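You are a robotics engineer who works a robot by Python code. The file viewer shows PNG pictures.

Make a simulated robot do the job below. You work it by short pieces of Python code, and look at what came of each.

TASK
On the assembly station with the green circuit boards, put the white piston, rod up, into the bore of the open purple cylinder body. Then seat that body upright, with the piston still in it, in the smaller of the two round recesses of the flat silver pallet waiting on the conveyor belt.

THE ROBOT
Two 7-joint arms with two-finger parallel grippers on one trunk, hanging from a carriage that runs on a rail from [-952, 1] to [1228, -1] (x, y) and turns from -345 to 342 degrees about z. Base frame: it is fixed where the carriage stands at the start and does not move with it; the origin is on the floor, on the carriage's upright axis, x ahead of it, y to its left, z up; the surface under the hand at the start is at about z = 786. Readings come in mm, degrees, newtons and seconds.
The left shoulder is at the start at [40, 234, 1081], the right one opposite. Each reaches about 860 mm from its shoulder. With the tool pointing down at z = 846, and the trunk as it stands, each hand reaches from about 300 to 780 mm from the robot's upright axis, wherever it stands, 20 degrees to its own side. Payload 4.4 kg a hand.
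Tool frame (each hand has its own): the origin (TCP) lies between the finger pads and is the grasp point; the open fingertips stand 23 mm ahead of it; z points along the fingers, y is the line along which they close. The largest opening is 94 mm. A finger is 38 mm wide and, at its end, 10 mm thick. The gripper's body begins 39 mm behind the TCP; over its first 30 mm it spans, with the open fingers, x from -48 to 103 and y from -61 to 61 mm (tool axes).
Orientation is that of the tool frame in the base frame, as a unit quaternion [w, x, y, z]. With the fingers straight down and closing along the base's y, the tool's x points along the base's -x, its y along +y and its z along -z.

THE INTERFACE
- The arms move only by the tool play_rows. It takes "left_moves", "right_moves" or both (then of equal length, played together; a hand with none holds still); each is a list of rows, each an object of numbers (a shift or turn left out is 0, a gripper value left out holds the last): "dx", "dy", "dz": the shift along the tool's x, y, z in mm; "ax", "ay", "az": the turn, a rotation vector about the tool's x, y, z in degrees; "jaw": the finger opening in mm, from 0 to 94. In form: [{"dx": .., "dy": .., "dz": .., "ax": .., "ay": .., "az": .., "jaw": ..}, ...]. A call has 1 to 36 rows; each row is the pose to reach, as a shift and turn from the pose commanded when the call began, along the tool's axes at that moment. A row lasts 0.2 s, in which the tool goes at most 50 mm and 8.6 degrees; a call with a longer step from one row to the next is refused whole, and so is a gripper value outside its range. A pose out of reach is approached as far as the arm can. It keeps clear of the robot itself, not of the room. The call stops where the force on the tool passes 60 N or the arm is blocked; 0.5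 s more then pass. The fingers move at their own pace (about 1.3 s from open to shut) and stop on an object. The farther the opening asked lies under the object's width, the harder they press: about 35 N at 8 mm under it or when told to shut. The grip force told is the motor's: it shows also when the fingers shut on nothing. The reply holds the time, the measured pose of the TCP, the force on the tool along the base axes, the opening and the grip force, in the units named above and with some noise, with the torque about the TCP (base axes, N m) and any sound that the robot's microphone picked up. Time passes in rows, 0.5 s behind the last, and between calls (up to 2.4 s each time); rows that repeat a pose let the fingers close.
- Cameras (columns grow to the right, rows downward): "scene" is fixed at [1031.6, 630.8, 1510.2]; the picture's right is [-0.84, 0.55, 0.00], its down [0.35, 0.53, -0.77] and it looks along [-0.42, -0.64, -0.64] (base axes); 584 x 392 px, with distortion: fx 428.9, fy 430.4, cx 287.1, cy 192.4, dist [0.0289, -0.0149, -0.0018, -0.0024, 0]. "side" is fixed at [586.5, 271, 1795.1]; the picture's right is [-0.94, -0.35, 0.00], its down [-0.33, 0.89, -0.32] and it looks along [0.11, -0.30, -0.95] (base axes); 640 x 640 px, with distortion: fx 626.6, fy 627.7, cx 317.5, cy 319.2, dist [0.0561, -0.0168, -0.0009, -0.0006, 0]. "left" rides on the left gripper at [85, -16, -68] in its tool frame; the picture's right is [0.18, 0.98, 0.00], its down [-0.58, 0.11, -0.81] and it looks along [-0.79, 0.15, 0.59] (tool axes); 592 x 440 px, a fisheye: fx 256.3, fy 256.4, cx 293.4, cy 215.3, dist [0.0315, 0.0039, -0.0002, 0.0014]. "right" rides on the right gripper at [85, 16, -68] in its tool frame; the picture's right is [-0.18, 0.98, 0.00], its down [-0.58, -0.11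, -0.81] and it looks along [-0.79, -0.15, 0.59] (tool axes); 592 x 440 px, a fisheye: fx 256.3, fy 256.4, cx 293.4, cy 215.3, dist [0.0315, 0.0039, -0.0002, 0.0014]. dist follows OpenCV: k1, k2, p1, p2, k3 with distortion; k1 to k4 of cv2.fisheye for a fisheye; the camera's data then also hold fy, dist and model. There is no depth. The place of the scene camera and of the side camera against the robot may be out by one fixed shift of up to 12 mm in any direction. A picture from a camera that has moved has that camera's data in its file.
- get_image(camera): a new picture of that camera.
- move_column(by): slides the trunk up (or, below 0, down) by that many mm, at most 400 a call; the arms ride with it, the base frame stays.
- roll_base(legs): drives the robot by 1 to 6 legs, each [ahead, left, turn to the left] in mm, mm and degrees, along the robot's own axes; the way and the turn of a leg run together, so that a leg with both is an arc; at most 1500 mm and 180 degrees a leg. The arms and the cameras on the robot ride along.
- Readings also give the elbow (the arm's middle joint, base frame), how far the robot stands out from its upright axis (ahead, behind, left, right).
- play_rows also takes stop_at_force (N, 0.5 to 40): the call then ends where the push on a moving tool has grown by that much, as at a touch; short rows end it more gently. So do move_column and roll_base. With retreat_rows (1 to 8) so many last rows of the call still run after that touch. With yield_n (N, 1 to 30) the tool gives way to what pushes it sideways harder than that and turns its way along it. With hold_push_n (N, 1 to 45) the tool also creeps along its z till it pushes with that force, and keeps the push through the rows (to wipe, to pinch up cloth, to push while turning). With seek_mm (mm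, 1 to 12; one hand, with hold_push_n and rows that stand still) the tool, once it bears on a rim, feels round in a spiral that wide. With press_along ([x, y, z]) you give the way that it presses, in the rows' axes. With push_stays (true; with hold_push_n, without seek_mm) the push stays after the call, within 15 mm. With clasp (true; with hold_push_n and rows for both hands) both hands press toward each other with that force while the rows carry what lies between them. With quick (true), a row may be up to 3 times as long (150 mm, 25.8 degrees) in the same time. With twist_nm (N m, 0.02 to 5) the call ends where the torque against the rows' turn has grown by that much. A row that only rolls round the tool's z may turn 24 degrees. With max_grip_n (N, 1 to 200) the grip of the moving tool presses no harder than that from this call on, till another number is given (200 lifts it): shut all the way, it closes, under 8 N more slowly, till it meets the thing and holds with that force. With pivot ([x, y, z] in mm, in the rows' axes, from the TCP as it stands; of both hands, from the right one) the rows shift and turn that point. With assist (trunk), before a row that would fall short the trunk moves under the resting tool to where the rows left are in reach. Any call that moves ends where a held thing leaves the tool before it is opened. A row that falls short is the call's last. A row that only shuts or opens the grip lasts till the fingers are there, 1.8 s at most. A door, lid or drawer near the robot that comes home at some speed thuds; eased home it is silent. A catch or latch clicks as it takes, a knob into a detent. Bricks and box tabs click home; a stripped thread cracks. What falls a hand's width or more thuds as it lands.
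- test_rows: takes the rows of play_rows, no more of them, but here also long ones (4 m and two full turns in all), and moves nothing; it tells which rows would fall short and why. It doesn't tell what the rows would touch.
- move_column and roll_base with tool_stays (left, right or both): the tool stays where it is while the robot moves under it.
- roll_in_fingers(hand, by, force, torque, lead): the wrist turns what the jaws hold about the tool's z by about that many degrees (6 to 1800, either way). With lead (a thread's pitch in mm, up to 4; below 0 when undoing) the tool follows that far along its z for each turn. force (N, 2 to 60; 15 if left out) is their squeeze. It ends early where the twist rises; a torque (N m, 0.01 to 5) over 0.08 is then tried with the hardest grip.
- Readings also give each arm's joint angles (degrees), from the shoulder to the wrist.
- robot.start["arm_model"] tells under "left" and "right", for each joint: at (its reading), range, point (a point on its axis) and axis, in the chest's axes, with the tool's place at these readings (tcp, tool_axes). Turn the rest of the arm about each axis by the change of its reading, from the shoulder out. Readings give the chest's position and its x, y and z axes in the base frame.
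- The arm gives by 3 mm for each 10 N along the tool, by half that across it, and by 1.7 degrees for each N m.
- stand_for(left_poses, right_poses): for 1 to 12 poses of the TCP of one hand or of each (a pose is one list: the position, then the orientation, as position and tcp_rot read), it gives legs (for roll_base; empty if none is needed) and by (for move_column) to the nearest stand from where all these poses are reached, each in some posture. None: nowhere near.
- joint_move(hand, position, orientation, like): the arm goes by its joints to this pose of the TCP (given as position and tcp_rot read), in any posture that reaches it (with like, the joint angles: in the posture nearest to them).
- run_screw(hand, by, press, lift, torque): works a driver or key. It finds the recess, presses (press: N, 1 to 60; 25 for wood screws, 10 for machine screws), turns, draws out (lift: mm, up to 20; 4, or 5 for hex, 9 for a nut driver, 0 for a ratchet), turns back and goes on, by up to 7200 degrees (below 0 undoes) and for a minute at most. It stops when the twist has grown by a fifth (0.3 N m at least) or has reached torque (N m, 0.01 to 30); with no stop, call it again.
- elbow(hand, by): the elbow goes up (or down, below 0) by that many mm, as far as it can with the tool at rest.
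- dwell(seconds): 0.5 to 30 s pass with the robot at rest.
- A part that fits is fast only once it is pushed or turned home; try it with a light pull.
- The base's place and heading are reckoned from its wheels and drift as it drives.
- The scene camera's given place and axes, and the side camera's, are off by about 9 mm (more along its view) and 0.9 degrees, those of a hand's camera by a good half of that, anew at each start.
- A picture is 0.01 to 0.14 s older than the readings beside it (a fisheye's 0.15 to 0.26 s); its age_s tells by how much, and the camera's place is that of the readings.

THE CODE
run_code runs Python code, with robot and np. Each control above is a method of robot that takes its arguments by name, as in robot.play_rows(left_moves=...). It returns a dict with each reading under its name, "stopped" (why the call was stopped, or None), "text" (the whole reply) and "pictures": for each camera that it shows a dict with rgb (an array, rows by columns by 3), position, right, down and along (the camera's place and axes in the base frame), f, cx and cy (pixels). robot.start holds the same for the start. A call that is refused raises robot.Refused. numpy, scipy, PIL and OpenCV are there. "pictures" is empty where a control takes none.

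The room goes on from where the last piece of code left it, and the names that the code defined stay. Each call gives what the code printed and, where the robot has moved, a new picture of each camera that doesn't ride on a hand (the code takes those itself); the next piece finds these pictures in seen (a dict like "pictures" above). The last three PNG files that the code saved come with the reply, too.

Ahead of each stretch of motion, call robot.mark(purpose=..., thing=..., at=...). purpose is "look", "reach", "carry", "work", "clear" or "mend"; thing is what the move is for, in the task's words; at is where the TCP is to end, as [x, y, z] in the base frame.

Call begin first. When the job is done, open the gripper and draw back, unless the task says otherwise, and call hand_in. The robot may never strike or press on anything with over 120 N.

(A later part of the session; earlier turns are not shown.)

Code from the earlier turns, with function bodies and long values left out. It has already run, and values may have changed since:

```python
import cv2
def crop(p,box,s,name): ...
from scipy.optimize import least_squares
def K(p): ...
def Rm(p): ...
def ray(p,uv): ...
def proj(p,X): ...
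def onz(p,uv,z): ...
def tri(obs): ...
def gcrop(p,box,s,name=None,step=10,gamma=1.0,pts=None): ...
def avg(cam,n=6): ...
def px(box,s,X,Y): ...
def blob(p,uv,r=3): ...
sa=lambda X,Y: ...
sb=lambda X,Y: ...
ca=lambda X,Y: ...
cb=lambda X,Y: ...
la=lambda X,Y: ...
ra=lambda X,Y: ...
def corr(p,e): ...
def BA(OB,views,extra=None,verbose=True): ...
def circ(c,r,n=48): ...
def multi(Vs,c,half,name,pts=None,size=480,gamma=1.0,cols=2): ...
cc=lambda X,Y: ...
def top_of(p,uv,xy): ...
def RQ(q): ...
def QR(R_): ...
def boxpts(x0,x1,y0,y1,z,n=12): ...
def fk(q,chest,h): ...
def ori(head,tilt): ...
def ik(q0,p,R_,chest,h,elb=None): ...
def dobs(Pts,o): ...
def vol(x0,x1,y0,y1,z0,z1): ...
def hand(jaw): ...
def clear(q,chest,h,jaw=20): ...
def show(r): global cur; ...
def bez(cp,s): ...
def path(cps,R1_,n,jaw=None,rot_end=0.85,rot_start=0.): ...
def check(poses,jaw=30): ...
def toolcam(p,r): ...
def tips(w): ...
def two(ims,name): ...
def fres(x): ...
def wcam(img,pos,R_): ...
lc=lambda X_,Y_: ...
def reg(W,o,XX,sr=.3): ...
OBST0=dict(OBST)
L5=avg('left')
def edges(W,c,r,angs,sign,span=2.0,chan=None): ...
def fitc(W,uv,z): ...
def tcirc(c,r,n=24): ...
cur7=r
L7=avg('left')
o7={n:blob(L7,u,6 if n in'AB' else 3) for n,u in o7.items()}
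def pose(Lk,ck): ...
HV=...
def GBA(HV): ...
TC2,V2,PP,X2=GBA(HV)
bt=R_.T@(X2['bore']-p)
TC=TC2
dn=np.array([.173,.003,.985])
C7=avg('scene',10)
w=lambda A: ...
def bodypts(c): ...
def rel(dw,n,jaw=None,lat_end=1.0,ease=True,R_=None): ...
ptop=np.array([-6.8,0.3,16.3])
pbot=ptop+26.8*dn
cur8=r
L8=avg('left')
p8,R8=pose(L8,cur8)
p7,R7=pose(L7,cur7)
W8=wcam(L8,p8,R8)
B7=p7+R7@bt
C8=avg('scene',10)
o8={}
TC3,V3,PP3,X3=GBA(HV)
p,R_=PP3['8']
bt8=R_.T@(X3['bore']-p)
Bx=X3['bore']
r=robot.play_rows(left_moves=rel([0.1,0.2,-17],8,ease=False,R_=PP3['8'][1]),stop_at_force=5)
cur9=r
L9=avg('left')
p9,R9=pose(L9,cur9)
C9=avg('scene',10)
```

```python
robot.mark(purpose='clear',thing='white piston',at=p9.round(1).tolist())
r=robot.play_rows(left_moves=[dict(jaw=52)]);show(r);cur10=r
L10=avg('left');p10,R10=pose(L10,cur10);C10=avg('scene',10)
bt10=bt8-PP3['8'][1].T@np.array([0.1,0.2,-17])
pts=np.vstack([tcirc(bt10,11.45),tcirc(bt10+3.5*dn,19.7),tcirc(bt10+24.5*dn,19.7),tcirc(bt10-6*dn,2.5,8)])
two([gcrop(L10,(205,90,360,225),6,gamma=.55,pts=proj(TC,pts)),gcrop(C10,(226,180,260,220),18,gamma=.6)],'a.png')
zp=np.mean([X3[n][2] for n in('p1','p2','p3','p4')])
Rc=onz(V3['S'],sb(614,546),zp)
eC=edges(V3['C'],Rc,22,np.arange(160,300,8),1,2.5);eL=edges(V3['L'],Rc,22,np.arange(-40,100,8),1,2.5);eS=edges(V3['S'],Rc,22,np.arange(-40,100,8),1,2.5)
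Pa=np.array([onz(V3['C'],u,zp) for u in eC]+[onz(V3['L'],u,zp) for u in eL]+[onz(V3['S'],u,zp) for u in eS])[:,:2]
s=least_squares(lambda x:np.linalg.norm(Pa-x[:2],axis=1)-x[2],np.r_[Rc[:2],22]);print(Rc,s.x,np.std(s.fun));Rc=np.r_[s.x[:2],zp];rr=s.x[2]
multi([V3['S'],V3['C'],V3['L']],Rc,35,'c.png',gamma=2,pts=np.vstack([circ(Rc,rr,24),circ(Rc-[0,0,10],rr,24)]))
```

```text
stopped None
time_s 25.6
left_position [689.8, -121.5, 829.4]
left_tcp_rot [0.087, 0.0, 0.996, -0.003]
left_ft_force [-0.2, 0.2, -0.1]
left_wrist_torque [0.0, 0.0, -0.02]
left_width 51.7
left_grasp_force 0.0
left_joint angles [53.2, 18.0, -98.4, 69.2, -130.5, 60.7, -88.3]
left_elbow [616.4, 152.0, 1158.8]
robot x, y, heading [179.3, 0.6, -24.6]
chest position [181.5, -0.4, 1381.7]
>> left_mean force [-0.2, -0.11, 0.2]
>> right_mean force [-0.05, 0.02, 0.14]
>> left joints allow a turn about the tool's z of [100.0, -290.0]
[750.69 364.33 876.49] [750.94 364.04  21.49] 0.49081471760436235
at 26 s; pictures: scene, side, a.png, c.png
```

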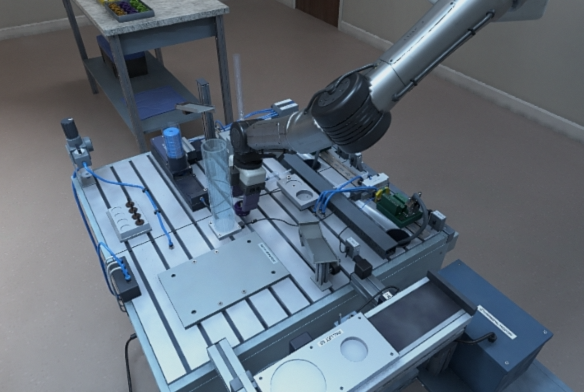

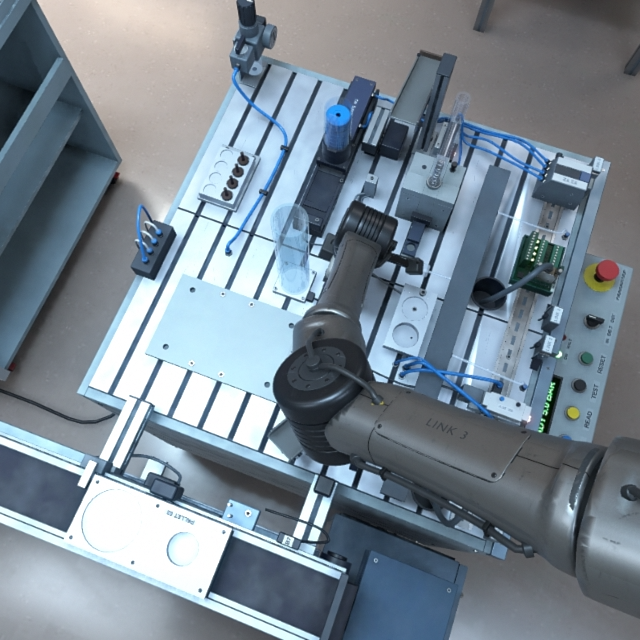

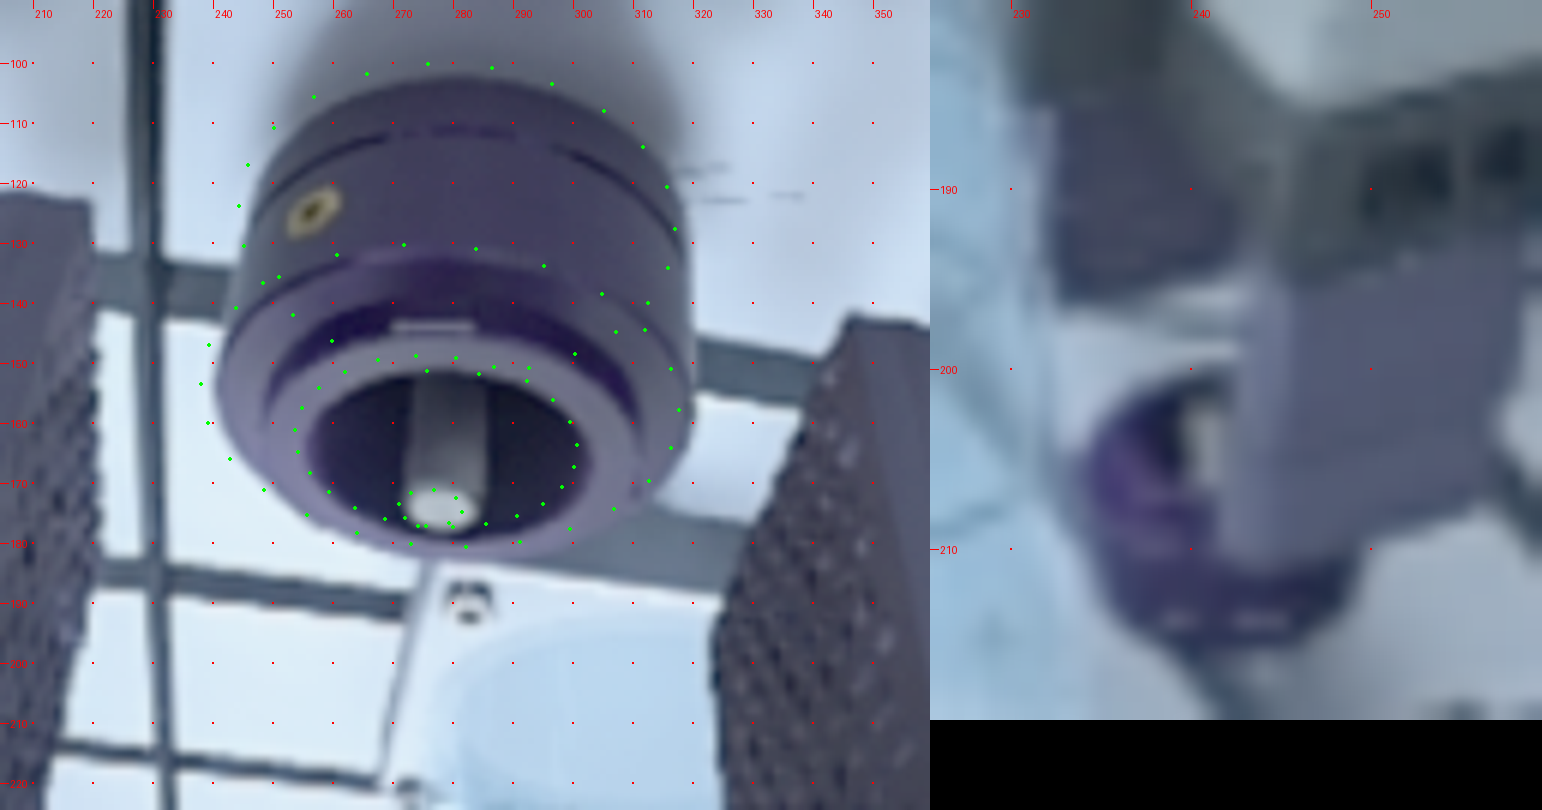

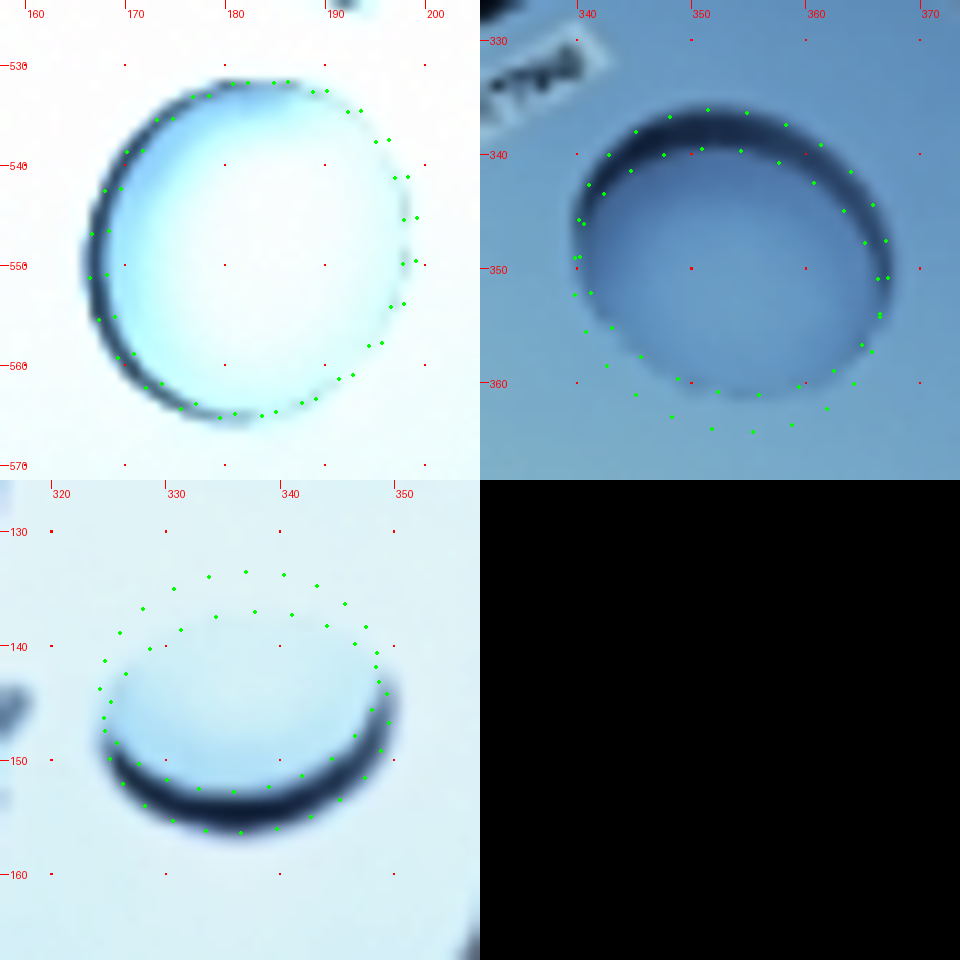

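```python
def bore_tool(Lk,ck,guess,angs=np.r_[50:311:8]):
    p,R_=pose(Lk,ck);W=wcam(Lk,p,R_);c=p+R_@guess
    for i in range(3):
        e=edges(W,c,11.45,angs,1,2.0 if i==0 else 1.2);x,sd=fitc(W,e,c[2]);c=np.r_[x[:2],c[2]]
    c2=W['position']+(c-W['position'])*11.43/x[2]
    print('r',x[2],'sd',sd,'tool at guessed z',R_.T@(c-p),'by size',R_.T@(c2-p));return R_.T@((c+c2)/2-p)
b10=bore_tool(L10,cur10,bt10+[0,.8,-1]);print(b10)
hc=-((18.4-b10[0])*dn[0]+(23-b10[2])*dn[2]);print('corner above rim',hc)
dz=-(24.5+hc-11.8);print(dz)
robot.mark(purpose='reach',thing='purple cylinder body',at=(p10+[0,b10[1],dz]).round(1).tolist())
rows=rel([0,b10[1],dz],3,R_=R10);rows.append(dict(rows[-1],jaw=25))
r=robot.play_rows(left_moves=rows,max_grip_n=22);show(r);cur11=r
L11=avg('left');p11,R11=pose(L11,cur11);print(p11-p10)
b11=bore_tool(L11,cur11,b10-R10.T@np.array([0,b10[1],dz]));print(b11)
pts=np.vstack([tcirc(b11,11.45),tcirc(b11+3.5*dn,19.7),tcirc(b11+24.5*dn,19.7)])
gcrop(L11,(205,100,360,235),6,'a.png',gamma=.55,pts=proj(TC,pts))
```

```text
r 11.60103994662181 sd 0.0911313764699796 tool at guessed z [-5.38  1.47 26.32] by size [-4.12  1.34 24.98]
[-4.75  1.4  25.65]
corner above rim -1.393402159464764
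-11.306597840535236
stopped None
time_s 27.6
left_position [690.5, -119.8, 817.3]
left_tcp_rot [0.087, 0.0, 0.996, -0.003]
left_ft_force [-0.3, 0.2, 0.5]
left_wrist_torque [0.01, 0.01, -0.02]
left_width 38.9
left_grasp_force 20.7
left_joint angles [52.3, 17.3, -98.6, 67.0, -130.6, 59.3, -89.0]
left_elbow [610.7, 149.6, 1156.1]
robot x, y, heading [179.3, 0.6, -24.6]
chest position [181.5, -0.4, 1381.7]
>> left joints allow a turn about the tool's z of [90.0, -290.0]
[  1.51   1.8  -11.67]
r 11.403218535081702 sd 0.09192760152426921 tool at guessed z [-5.77 -0.06 14.36] by size [-5.98 -0.04 14.54]
[-5.87 -0.05 14.45]
at 28 s; pictures: scene, side, a.png
```

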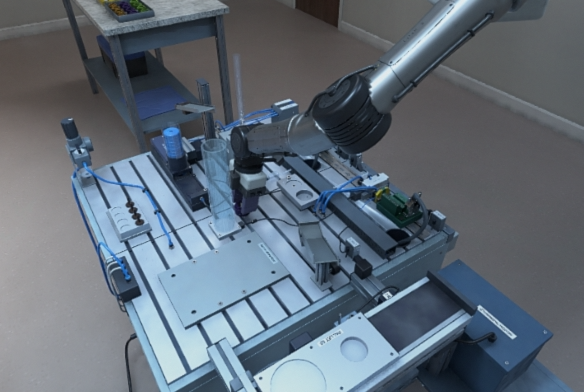

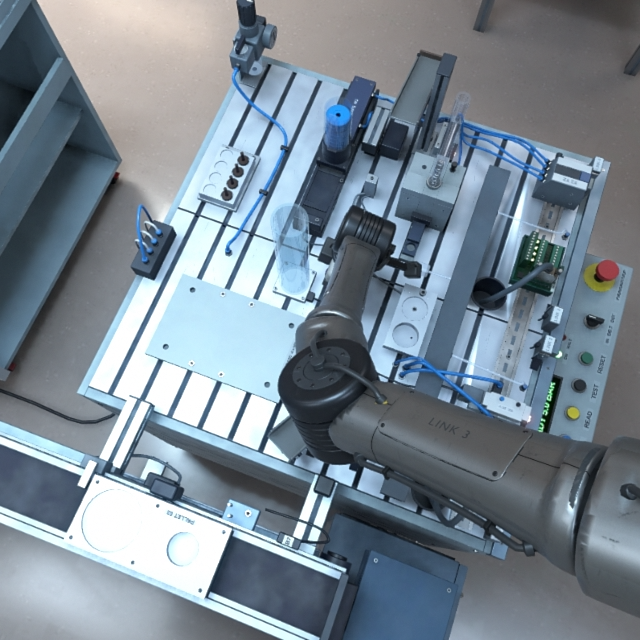

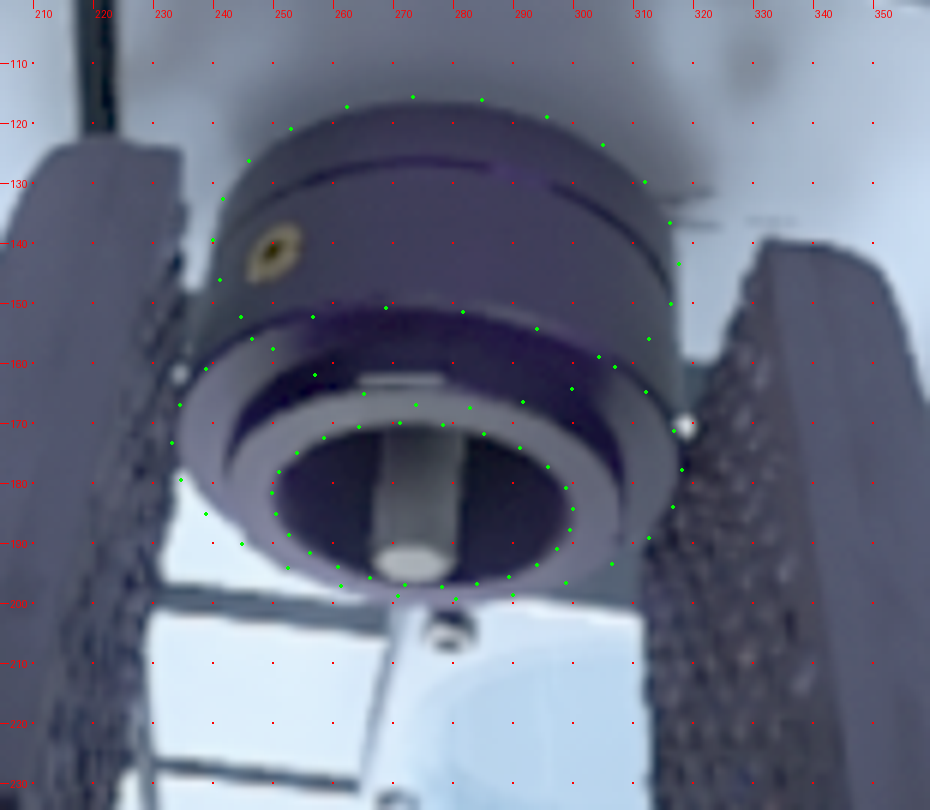

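```python
Rw=Rc-[1.7,-0.6,0]
bbot=b11+24.3*dn
tgt=Rw+[0,0,28]-R11@bbot;print(tgt)
OBST={n:(o[0]+7.5,o[1]-.5,o[2],o[3]) for n,o in OBST0.items()}
rows,poses=path([[676,-124,1010],[620,-90,1030],[tgt[0],tgt[1],1060],tgt],None,22)
check(poses,40);print(robot.test_rows(left_moves=rows)['text'])
S11=avg('side');C11=avg('scene')
print('chute top',tri([(V3['S'],(268.5,436)),(V3['C'],(313.5,263))]),tri([(V3['S'],(289,459)),(V3['C'],(339,260))]),tri([(V3['S'],(351,363)),(V3['C'],(298.5,222.5))]))
gcrop(C11,(200,120,480,392),4,'a.png',step=20,pts=proj(V3['C'],[p+R_@bbot for p,R_ in poses]))
```

```text
[740.95 364.77 942.  ]
[ 690. -120.  821.] [  53.   18.  -99.   68. -131.   59.  -89.] 0.0 [ 612.  153. 1155.] [9, 19, 35, 228] 114 136
[ 689. -120.  830.] [  53.   18.  -98.   70. -131.   61.  -88.] 0.0 [ 616.  157. 1160.] [10, 20, 35, 232] 113 136
[ 688. -120.  847.] [  54.   20.  -98.   73. -130.   63.  -87.] 0.0 [ 622.  163. 1167.] [12, 21, 36, 238] 113 137
[ 685. -119.  869.] [  56.   22.  -98.   78. -130.   66.  -85.] 0.0 [ 630.  171. 1177.] [14, 24, 41, 246] 112 139
[ 681. -116.  896.] [  58.   24.  -97.   84. -130.   69.  -84.] 0.0 [ 638.  183. 1190.] [17, 34, 52, 258] 114 143
[ 676. -107.  928.] [  60.   27.  -97.   91. -129.   72.  -82.] 0.0 [ 647.  199. 1205.] [22, 53, 71, 276] 121 154
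[672. -88. 959.] [  62.   31.  -96.   98. -128.   75.  -80.] 0.0 [ 654.  223. 1221.] [27, 77, 95, 302] 139 179
[669. -56. 984.] [  64.   37.  -96.  105. -127.   77.  -80.] 0.0 [ 657.  258. 1237.] [39, 101, 119, 338] 170 215
[ 671.  -16. 1001.] [  65.   43.  -96.  111. -127.   77.  -81.] 0.0 [ 653.  299. 1253.] [54, 123, 141, 380] 210 256
[ 675.   29. 1011.] [  65.   50.  -96.  116. -126.   76.  -83.] 0.0 [ 643.  342. 1268.] [73, 148, 166, 425] 254 298
[ 681.   74. 1018.] [  65.   58.  -96.  119. -126.   73.  -87.] 0.0 [ 626.  383. 1284.] [104, 175, 193, 472] 300 341
[ 688.  120. 1020.] [  65.   65.  -97.  120. -125.   70.  -91.] 0.0 [ 605.  421. 1299.] [140, 204, 222, 516] 347 383
[ 696.  165. 1020.] [  65.   71.  -97.  120. -125.   66.  -97.] 0.0 [ 582.  452. 1313.] [179, 235, 253, 555] 392 425
[ 704.  208. 1018.] [  64.   76.  -98.  118. -123.   62. -103.] 0.0 [ 560.  476. 1326.] [218, 266, 284, 587] 436 464
[ 713.  247. 1013.] [  64.   80.  -98.  116. -121.   58. -109.] 0.0 [ 542.  492. 1336.] [254, 296, 314, 611] 476 501
[ 721.  283. 1005.] [  63.   83.  -99.  112. -119.   54. -115.] 0.0 [ 528.  503. 1343.] [288, 323, 341, 627] 513 534
[728. 313. 995.] [  62.   85. -100.  108. -117.   50. -120.] 0.0 [ 520.  509. 1346.] [317, 347, 365, 637] 544 562
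[734. 338. 983.] [  61.   85. -101.  104. -115.   46. -124.] 0.0 [ 517.  511. 1346.] [341, 365, 383, 639] 569 584
[738. 354. 969.] [  60.   85. -102.  101. -113.   43. -127.] 0.0 [ 518.  510. 1343.] [357, 376, 394, 637] 586 599
[740. 363. 955.] [  59.   84. -102.   98. -112.   41. -128.] 0.0 [ 522.  507. 1338.] [365, 381, 399, 631] 594 606
[741. 365. 945.] [  58.   83. -103.   97. -113.   39. -128.] 0.0 [ 525.  504. 1334.] [367, 381, 399, 625] 596 608
[741. 365. 942.] [  58.   82. -103.   96. -113.   39. -128.] 0.0 [ 527.  503. 1333.] [368, 380, 398, 623] 597 608
every row is in reach
chute top (array([698.24, 180.8 , 870.29]), [0.4, 0.4]) (array([656.23, 202.92, 874.62]), [1.9, 1.9]) (array([623.89,  19.23, 809.59]), [0.4, 0.4])
at 28 s; pictures: scene, side, a.png
```

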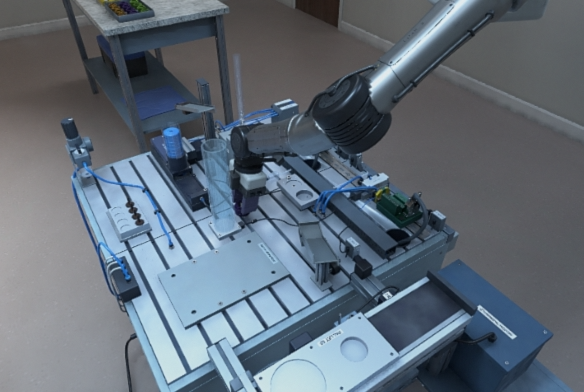

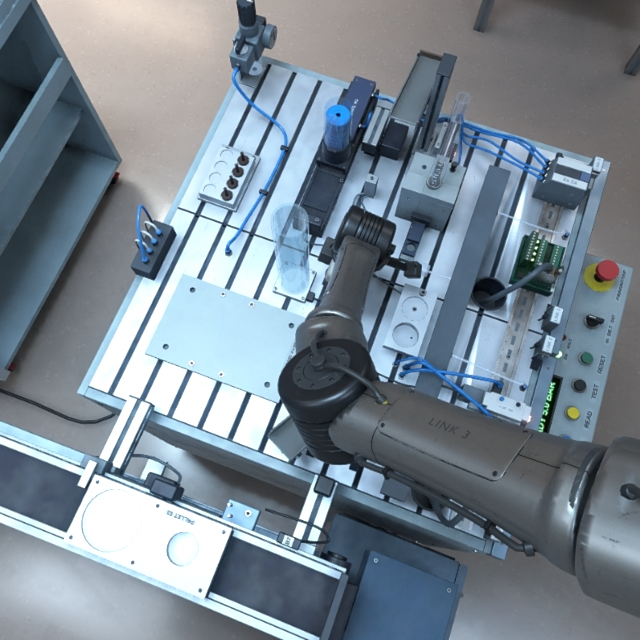

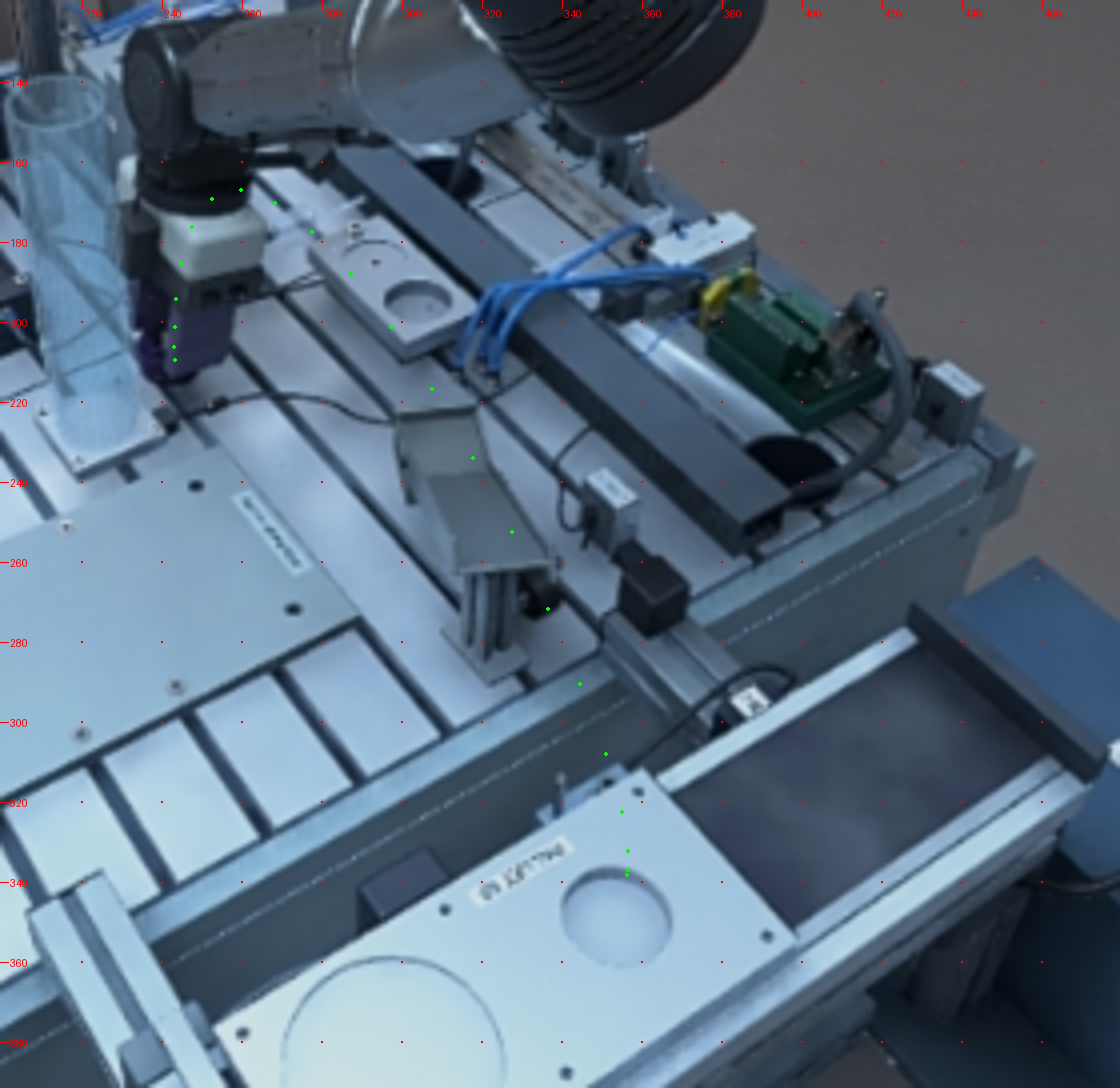

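```python
tgt=Rw+[0,0,36]-R11@bbot
robot.mark(purpose='carry',thing='purple cylinder body with the piston',at=(tgt-[0,0,46]).round(1).tolist())
rows,poses=path([[672,-124,985],[615,-90,1000],[tgt[0],tgt[1],1030],tgt],None,22)
check(poses[2:11],40)
r=robot.play_rows(left_moves=rows);show(r);cur12=r
L12=avg('left');p12,R12=pose(L12,cur12);W12=wcam(L12,p12,R12);C12=avg('scene',10)
b12=bore_tool(L12,cur12,b11);print(b12)
gcrop(L12,(130,0,450,230),4,'a.png',gamma=1,step=20,pts=proj(W12,np.vstack([circ(Rw,21.7,24)]+[X3['p%d'%i]-[1.7,-.6,0] for i in range(1,7)])))
gcrop(C12,(290,260,420,380),7,'b.png')
```

```text
[ 687. -120.  845.] [  54.   20.  -98.   73. -131.   63.  -87.] 0.0 [ 622.  163. 1166.] [13, 22, 37, 237] 112 137
[ 683. -119.  866.] [  56.   21.  -98.   78. -130.   65.  -85.] 0.0 [ 629.  171. 1176.] [16, 26, 42, 245] 112 140
[ 679. -115.  892.] [  58.   24.  -98.   84. -130.   68.  -83.] 0.0 [ 637.  183. 1188.] [20, 35, 53, 257] 114 146
[ 673. -104.  920.] [  59.   27.  -97.   91. -130.   72.  -81.] 0.0 [ 645.  201. 1201.] [26, 52, 70, 276] 124 159
[668. -81. 946.] [  61.   31.  -97.   98. -129.   74.  -80.] 0.0 [ 651.  228. 1216.] [31, 71, 89, 303] 145 184
[666. -47. 966.] [  62.   37.  -97.  105. -129.   75.  -80.] 0.0 [ 653.  263. 1230.] [37, 91, 109, 339] 178 219
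[668.  -8. 979.] [  63.   44.  -97.  110. -129.   75.  -81.] 0.0 [ 649.  302. 1244.] [51, 112, 130, 379] 217 257
[672.  34. 988.] [  63.   50.  -97.  114. -129.   73.  -83.] 0.0 [ 639.  342. 1259.] [69, 135, 153, 422] 259 297
[678.  77. 994.] [  63.   57.  -98.  117. -129.   71.  -86.] 0.0 [ 624.  381. 1274.] [100, 162, 180, 465] 303 338
stopped None
time_s 32.3
left_position [740.2, 361.6, 953.3]
left_tcp_rot [0.088, 0.0, 0.996, 0.002]
left_ft_force [0.0, 0.2, -0.4]
left_wrist_torque [0.01, 0.0, -0.02]
left_width 39.1
left_grasp_force 20.3
left_joint angles [54.8, 83.4, -98.6, 98.2, -113.6, 41.2, -127.6]
left_elbow [523.0, 505.1, 1334.6]
robot x, y, heading [179.3, 0.6, -24.6]
chest position [181.5, -0.4, 1381.7]
>> left joints allow a turn about the tool's z of [40.0, -300.0]
r 11.352068054409827 sd 0.19483110756812935 tool at guessed z [-5.67 -0.18 14.41] by size [-6.26 -0.13 14.96]
[-5.97 -0.15 14.69]
at 32 s; pictures: scene, side, a.png, b.png
```

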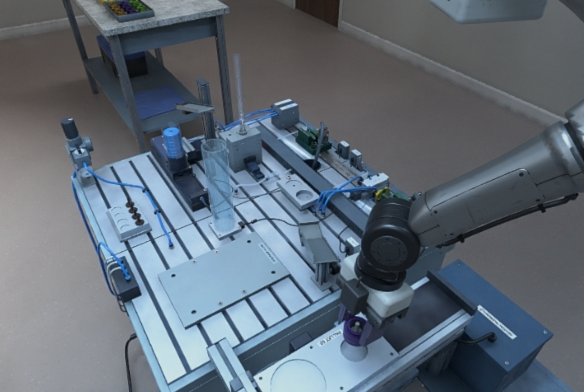

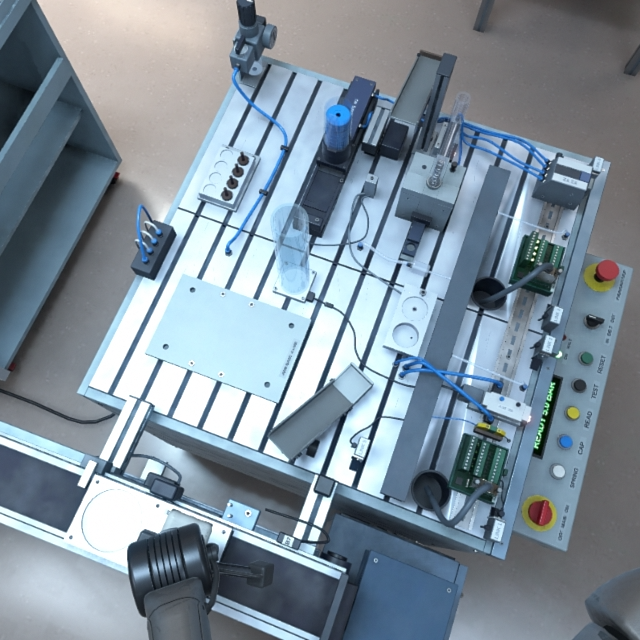

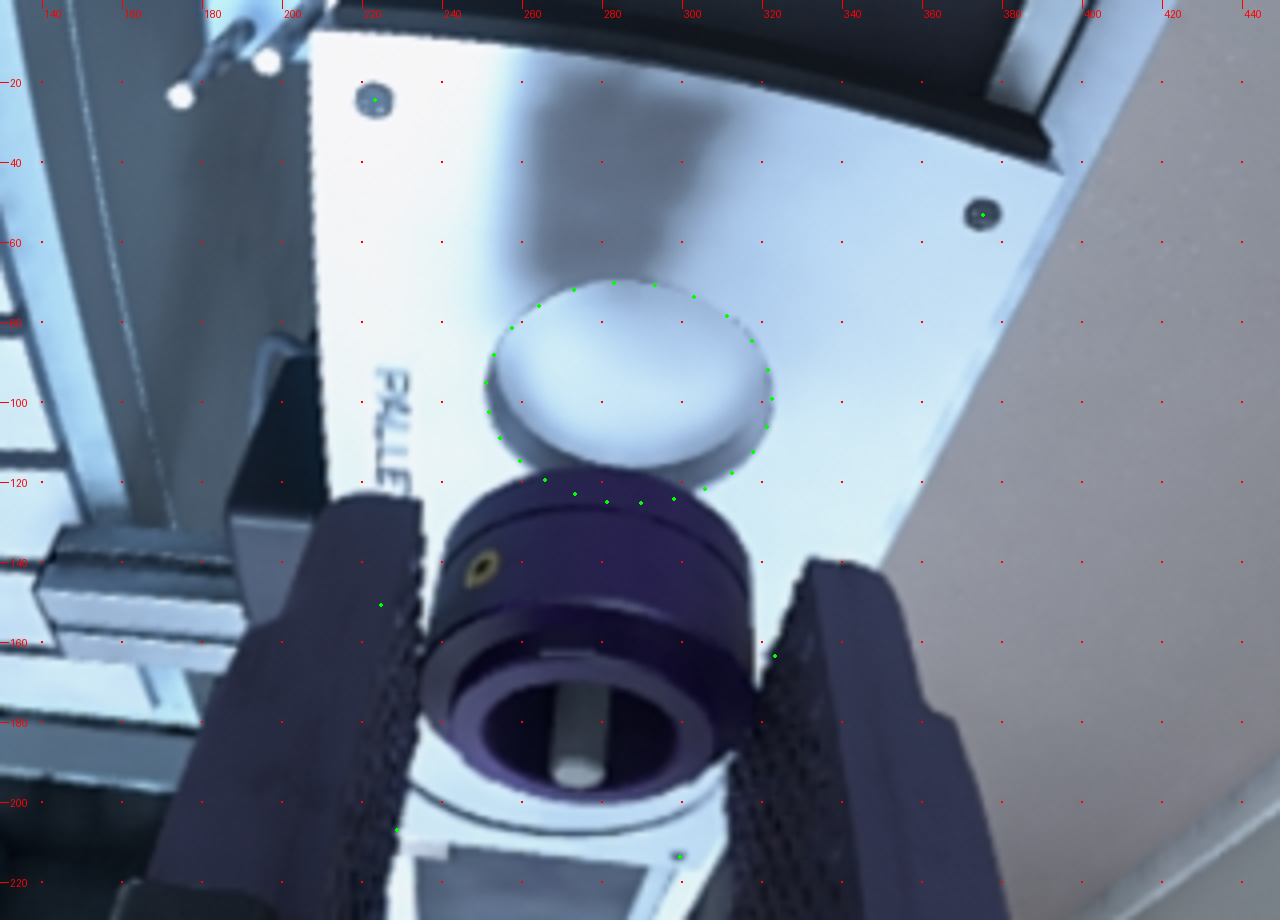

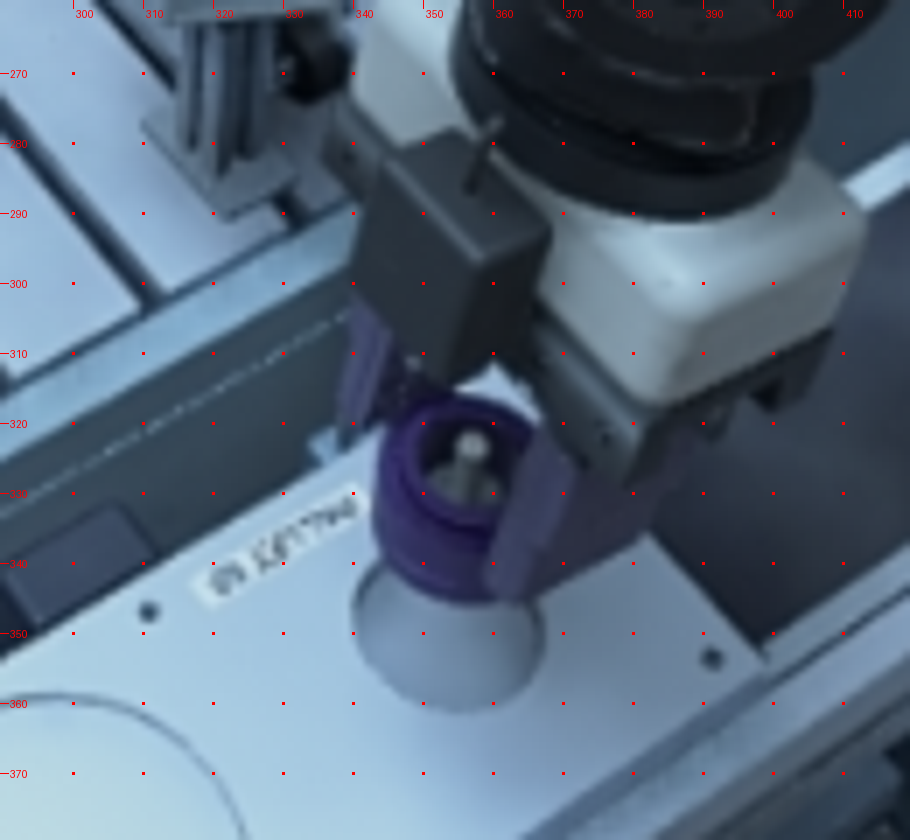

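```python
e=np.vstack([edges(W12,Rw,21.8,np.r_[45:130:6,230:305:6],1,1.2),edges(W12,Rw,21.8,np.r_[160:205:6],-1,1.5)])
x,sd=fitc(W12,e,Rw[2]);print(x,sd)
h1=onz(W12,blob(L12,(223,24.5),7),Rw[2]);h2=onz(W12,blob(L12,(375,53),7),Rw[2]);print(h1,h2,np.linalg.norm(h1-h2),np.linalg.norm(X3['p1']-X3['p2']))
Rw2=np.r_[x[:2],Rw[2]];bbot=b12+24.3*dn;off=Rw2-(p12+R12@bbot);print('offset',off,'axis',R12@dn*100)
w=lambda A:np.array(A)@R12.T+p12+[1.7,-.6,0]
pts=np.vstack([w(tcirc(b12,11.45)),w(tcirc(b12+3.5*dn,19.6)),w(tcirc(bbot,19.6)),circ(Rw2+[1.7,-.6,0],x[2],24)])
two([gcrop(C12,(335,310,375,365),15,gamma=.7,pts=proj(V3['C'],pts)),gcrop(L12,(240,55,335,135),8,pts=np.vstack([e,proj(W12,circ(Rw2-[0,0,10],x[2],24))]))],'a.png')
```

```text
[748.88 364.57  21.79] 0.4557193832816654
[704.9  325.78 876.49] [705.08 403.66 876.49] 77.87641375936526 78.09470325268352
offset [  1.33   2.54 -38.66] axis [   0.16    0.5  -100.01]
at 32 s; pictures: a.png
```

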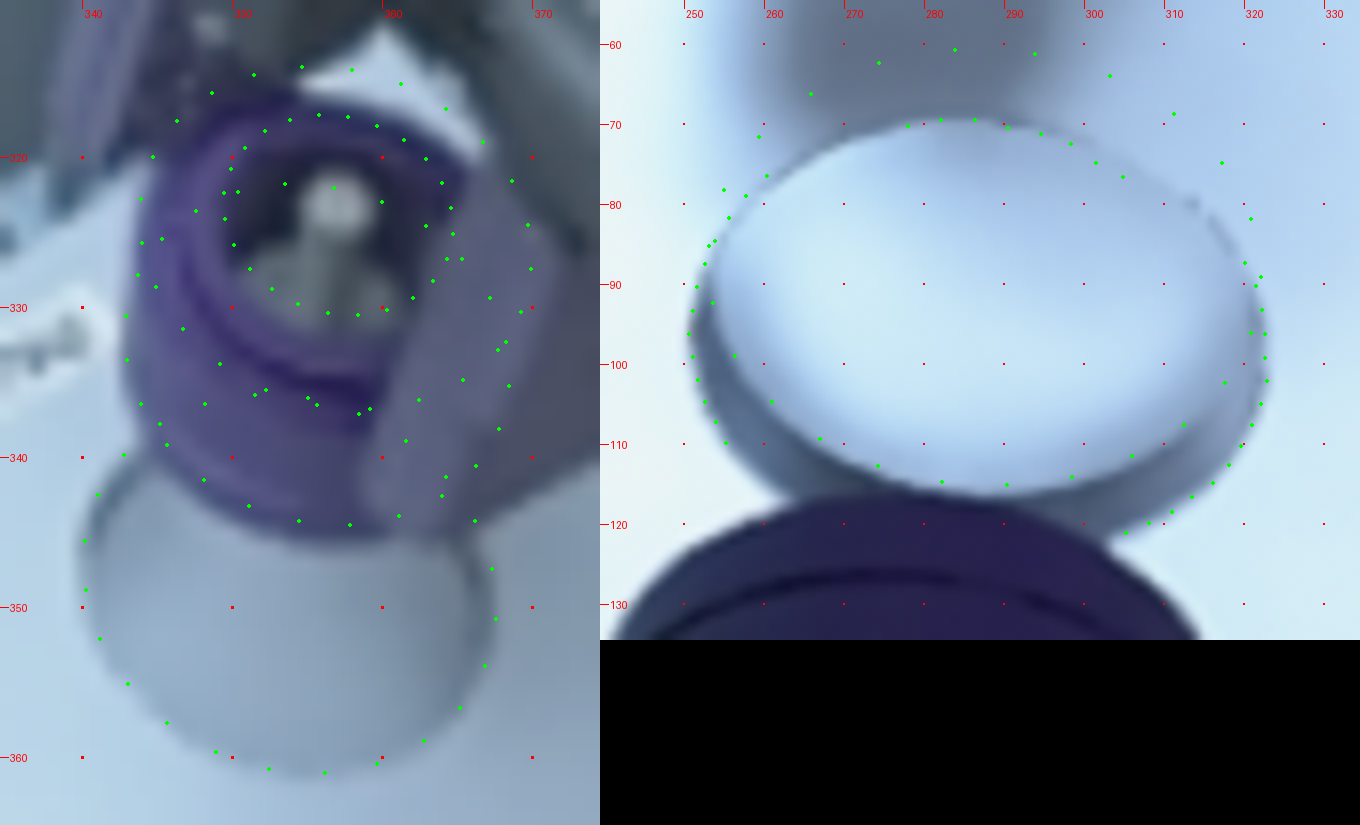

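```python
zs=[3,8,13,18,23,28,32,35,37.5,40,42,44,45.5,47,48.3,49.5,50.5]
rows=[]
for z in zs:
    s_=min(1,z/18);d=R12.T@np.array([.8*s_,2.3*s_,-z]);rows.append(dict(dx=float(d[0]),dy=float(d[1]),dz=float(d[2])))
r=robot.play_rows(left_moves=rows,stop_at_force=4);show(r);cur13=r
L13=avg('left');p13,R13=pose(L13,cur13);W13=wcam(L13,p13,R13);C13=avg('scene',10);print(p13-p12)
b13=bore_tool(L13,cur13,b12);print(b13)
two([gcrop(L13,(205,100,360,235),5,gamma=.7),gcrop(C13,(325,315,385,375),11,gamma=.7)],'a.png')
```

```text
stopped stopped in row 11 (left hand): the force on the tool changed by as much as was asked; the commanded pose now lies on the row's line, as far along as the tool got
time_s 35.0
left_position [742.9, 365.3, 915.9]
left_tcp_rot [0.088, 0.0, 0.996, 0.002]
left_ft_force [0.2, -0.3, 0.2]
left_wrist_torque [0.03, 0.01, 0.0]
left_width 39.1
left_grasp_force 20.7
left_joint angles [54.7, 79.3, -103.3, 92.6, -114.0, 36.1, -126.7]
left_elbow [533.7, 490.9, 1316.6]
robot x, y, heading [179.3, 0.6, -24.6]
chest position [181.5, -0.4, 1381.8]
>> left joints allow a turn about the tool's z of [40.0, -300.0]
>> stopped in row 11 (left hand) the force on the tool changed by as much as was asked; the commanded pose now lies on the row's line, as far along as the tool got
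[  2.74   3.2  -36.  ]
r 11.383569944748583 sd 0.20339434445244375 tool at guessed z [-5.85 -0.15 14.66] by size [-6.2  -0.12 14.99]
[-6.03 -0.14 14.83]
at 35 s; pictures: scene, side, a.png
```

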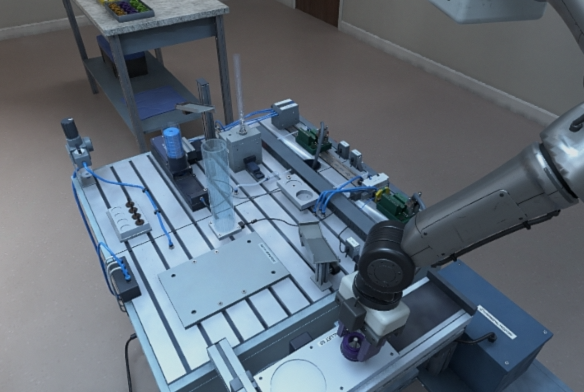

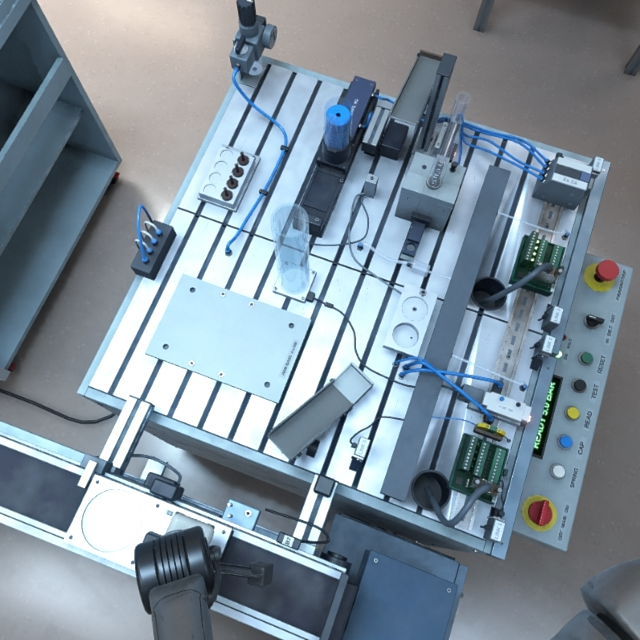

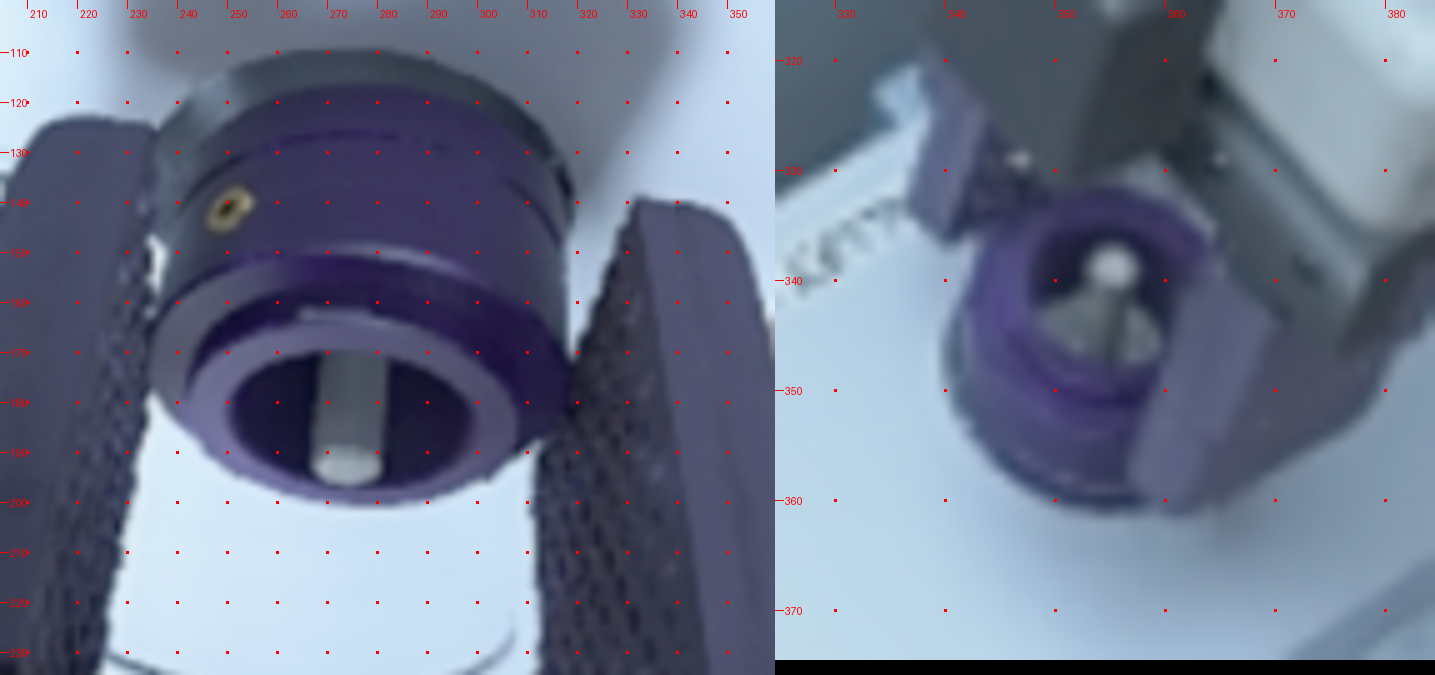

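```python
h1b=onz(W13,blob(L13,proj(W13,h1),8),Rw[2]);h2b=onz(W13,blob(L13,proj(W13,h2),8),Rw[2]);print(h1b,h2b,np.linalg.norm(h1b-h2b))
e=edges(W13,Rw2,21.8,np.r_[120:245:6],1,1.5)
Pe=np.array([onz(W13,u,Rw[2]) for u in e])[:,:2]
s=least_squares(lambda x:np.linalg.norm(Pe-x,axis=1)-21.9,Rw2[:2],loss='soft_l1',f_scale=.2);print(s.x,np.std(s.fun))
bbot=b13+24.3*dn;bw=p13+R13@bbot;print('body bottom',bw,'offset',s.x-bw[:2])
pts=np.vstack([circ([*s.x,Rw[2]],21.9,48),circ(bw,19.6,48)])
two([gcrop(L13,(222,100,332,170),7,gamma=.7,pts=e),gcrop(L13,(222,100,332,170),7,gamma=.7,pts=proj(W13,pts))],'a.png')
```

```text
[706.46 324.32 876.49] [706.45 403.72 876.49] 79.40201006453238
[750.8  364.02] 0.3112563663272079
body bottom [750.36 365.26 879.01] offset [ 0.43 -1.24]
at 35 s; pictures: a.png
```

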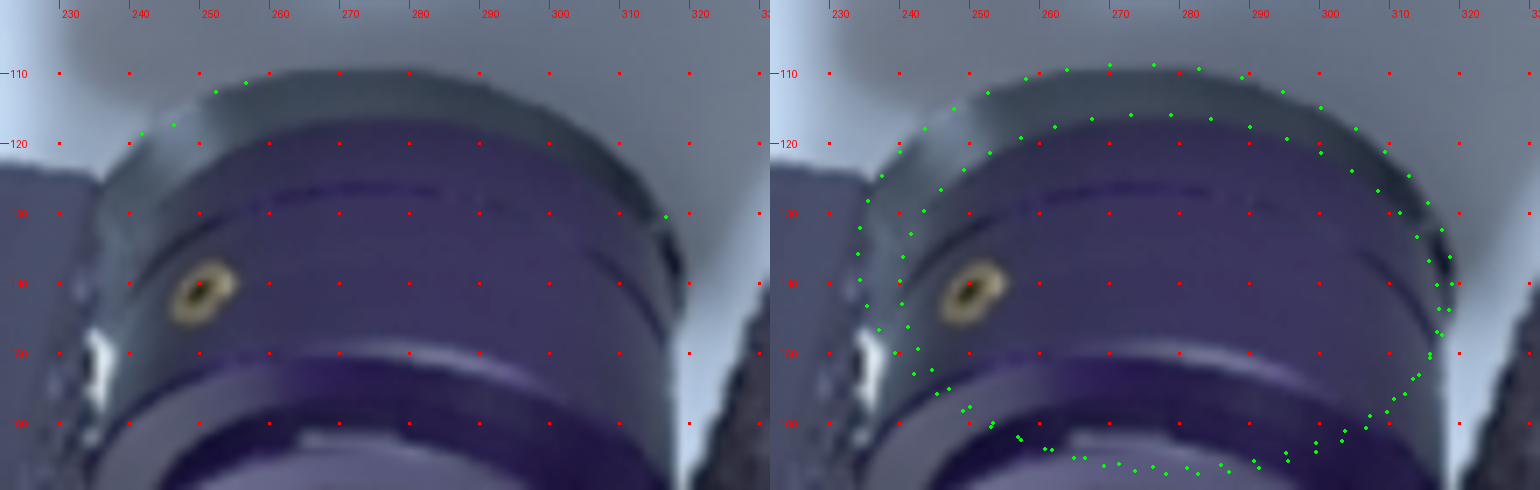

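```python
rows=[]
for s_,z in [(.7,.5),(1,0),(1,-1.5),(1,-3),(1,-5),(1,-7),(1,-8.5),(1,-10),(1,-11),(1,-12)]:
    d=R13.T@np.array([-1.9*s_,-1.4*s_,z]);rows.append(dict(dx=float(d[0]),dy=float(d[1]),dz=float(d[2])))
r=robot.play_rows(left_moves=rows,stop_at_force=4);show(r);cur14=r
L14=avg('left');p14,R14=pose(L14,cur14);W14=wcam(L14,p14,R14);C14=avg('scene',10);print(p14-p13)
b14=bore_tool(L14,cur14,b13);print(b14)
two([gcrop(L14,(205,100,360,235),5,gamma=.7),gcrop(C14,(325,315,385,375),11,gamma=.7)],'a.png')
```

```text
stopped stopped in row 9 (left hand): the force on the tool changed by as much as was asked; the commanded pose now lies on the row's line, as far along as the tool got
time_s 37.2
left_position [738.7, 363.1, 908.1]
left_tcp_rot [0.088, 0.0, 0.996, 0.001]
left_ft_force [-0.2, -0.5, 0.6]
left_wrist_torque [-0.02, -0.02, -0.01]
left_width 39.1
left_grasp_force 19.8
left_joint angles [53.7, 78.4, -103.4, 91.9, -114.9, 35.1, -125.6]
left_elbow [539.1, 488.0, 1314.4]
robot x, y, heading [179.3, 0.6, -24.6]
chest position [181.5, -0.4, 1381.8]
>> left joints allow a turn about the tool's z of [50.0, -300.0]
>> stopped in row 9 (left hand) the force on the tool changed by as much as was asked; the commanded pose now lies on the row's line, as far along as the tool got
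[-2.83 -2.49 -9.32]
r 11.43570823980646 sd 0.13877004697062462 tool at guessed z [-6.34 -0.06 14.88] by size [-6.29 -0.07 14.84]
[-6.32 -0.06 14.86]
at 37 s; pictures: scene, side, a.png
```

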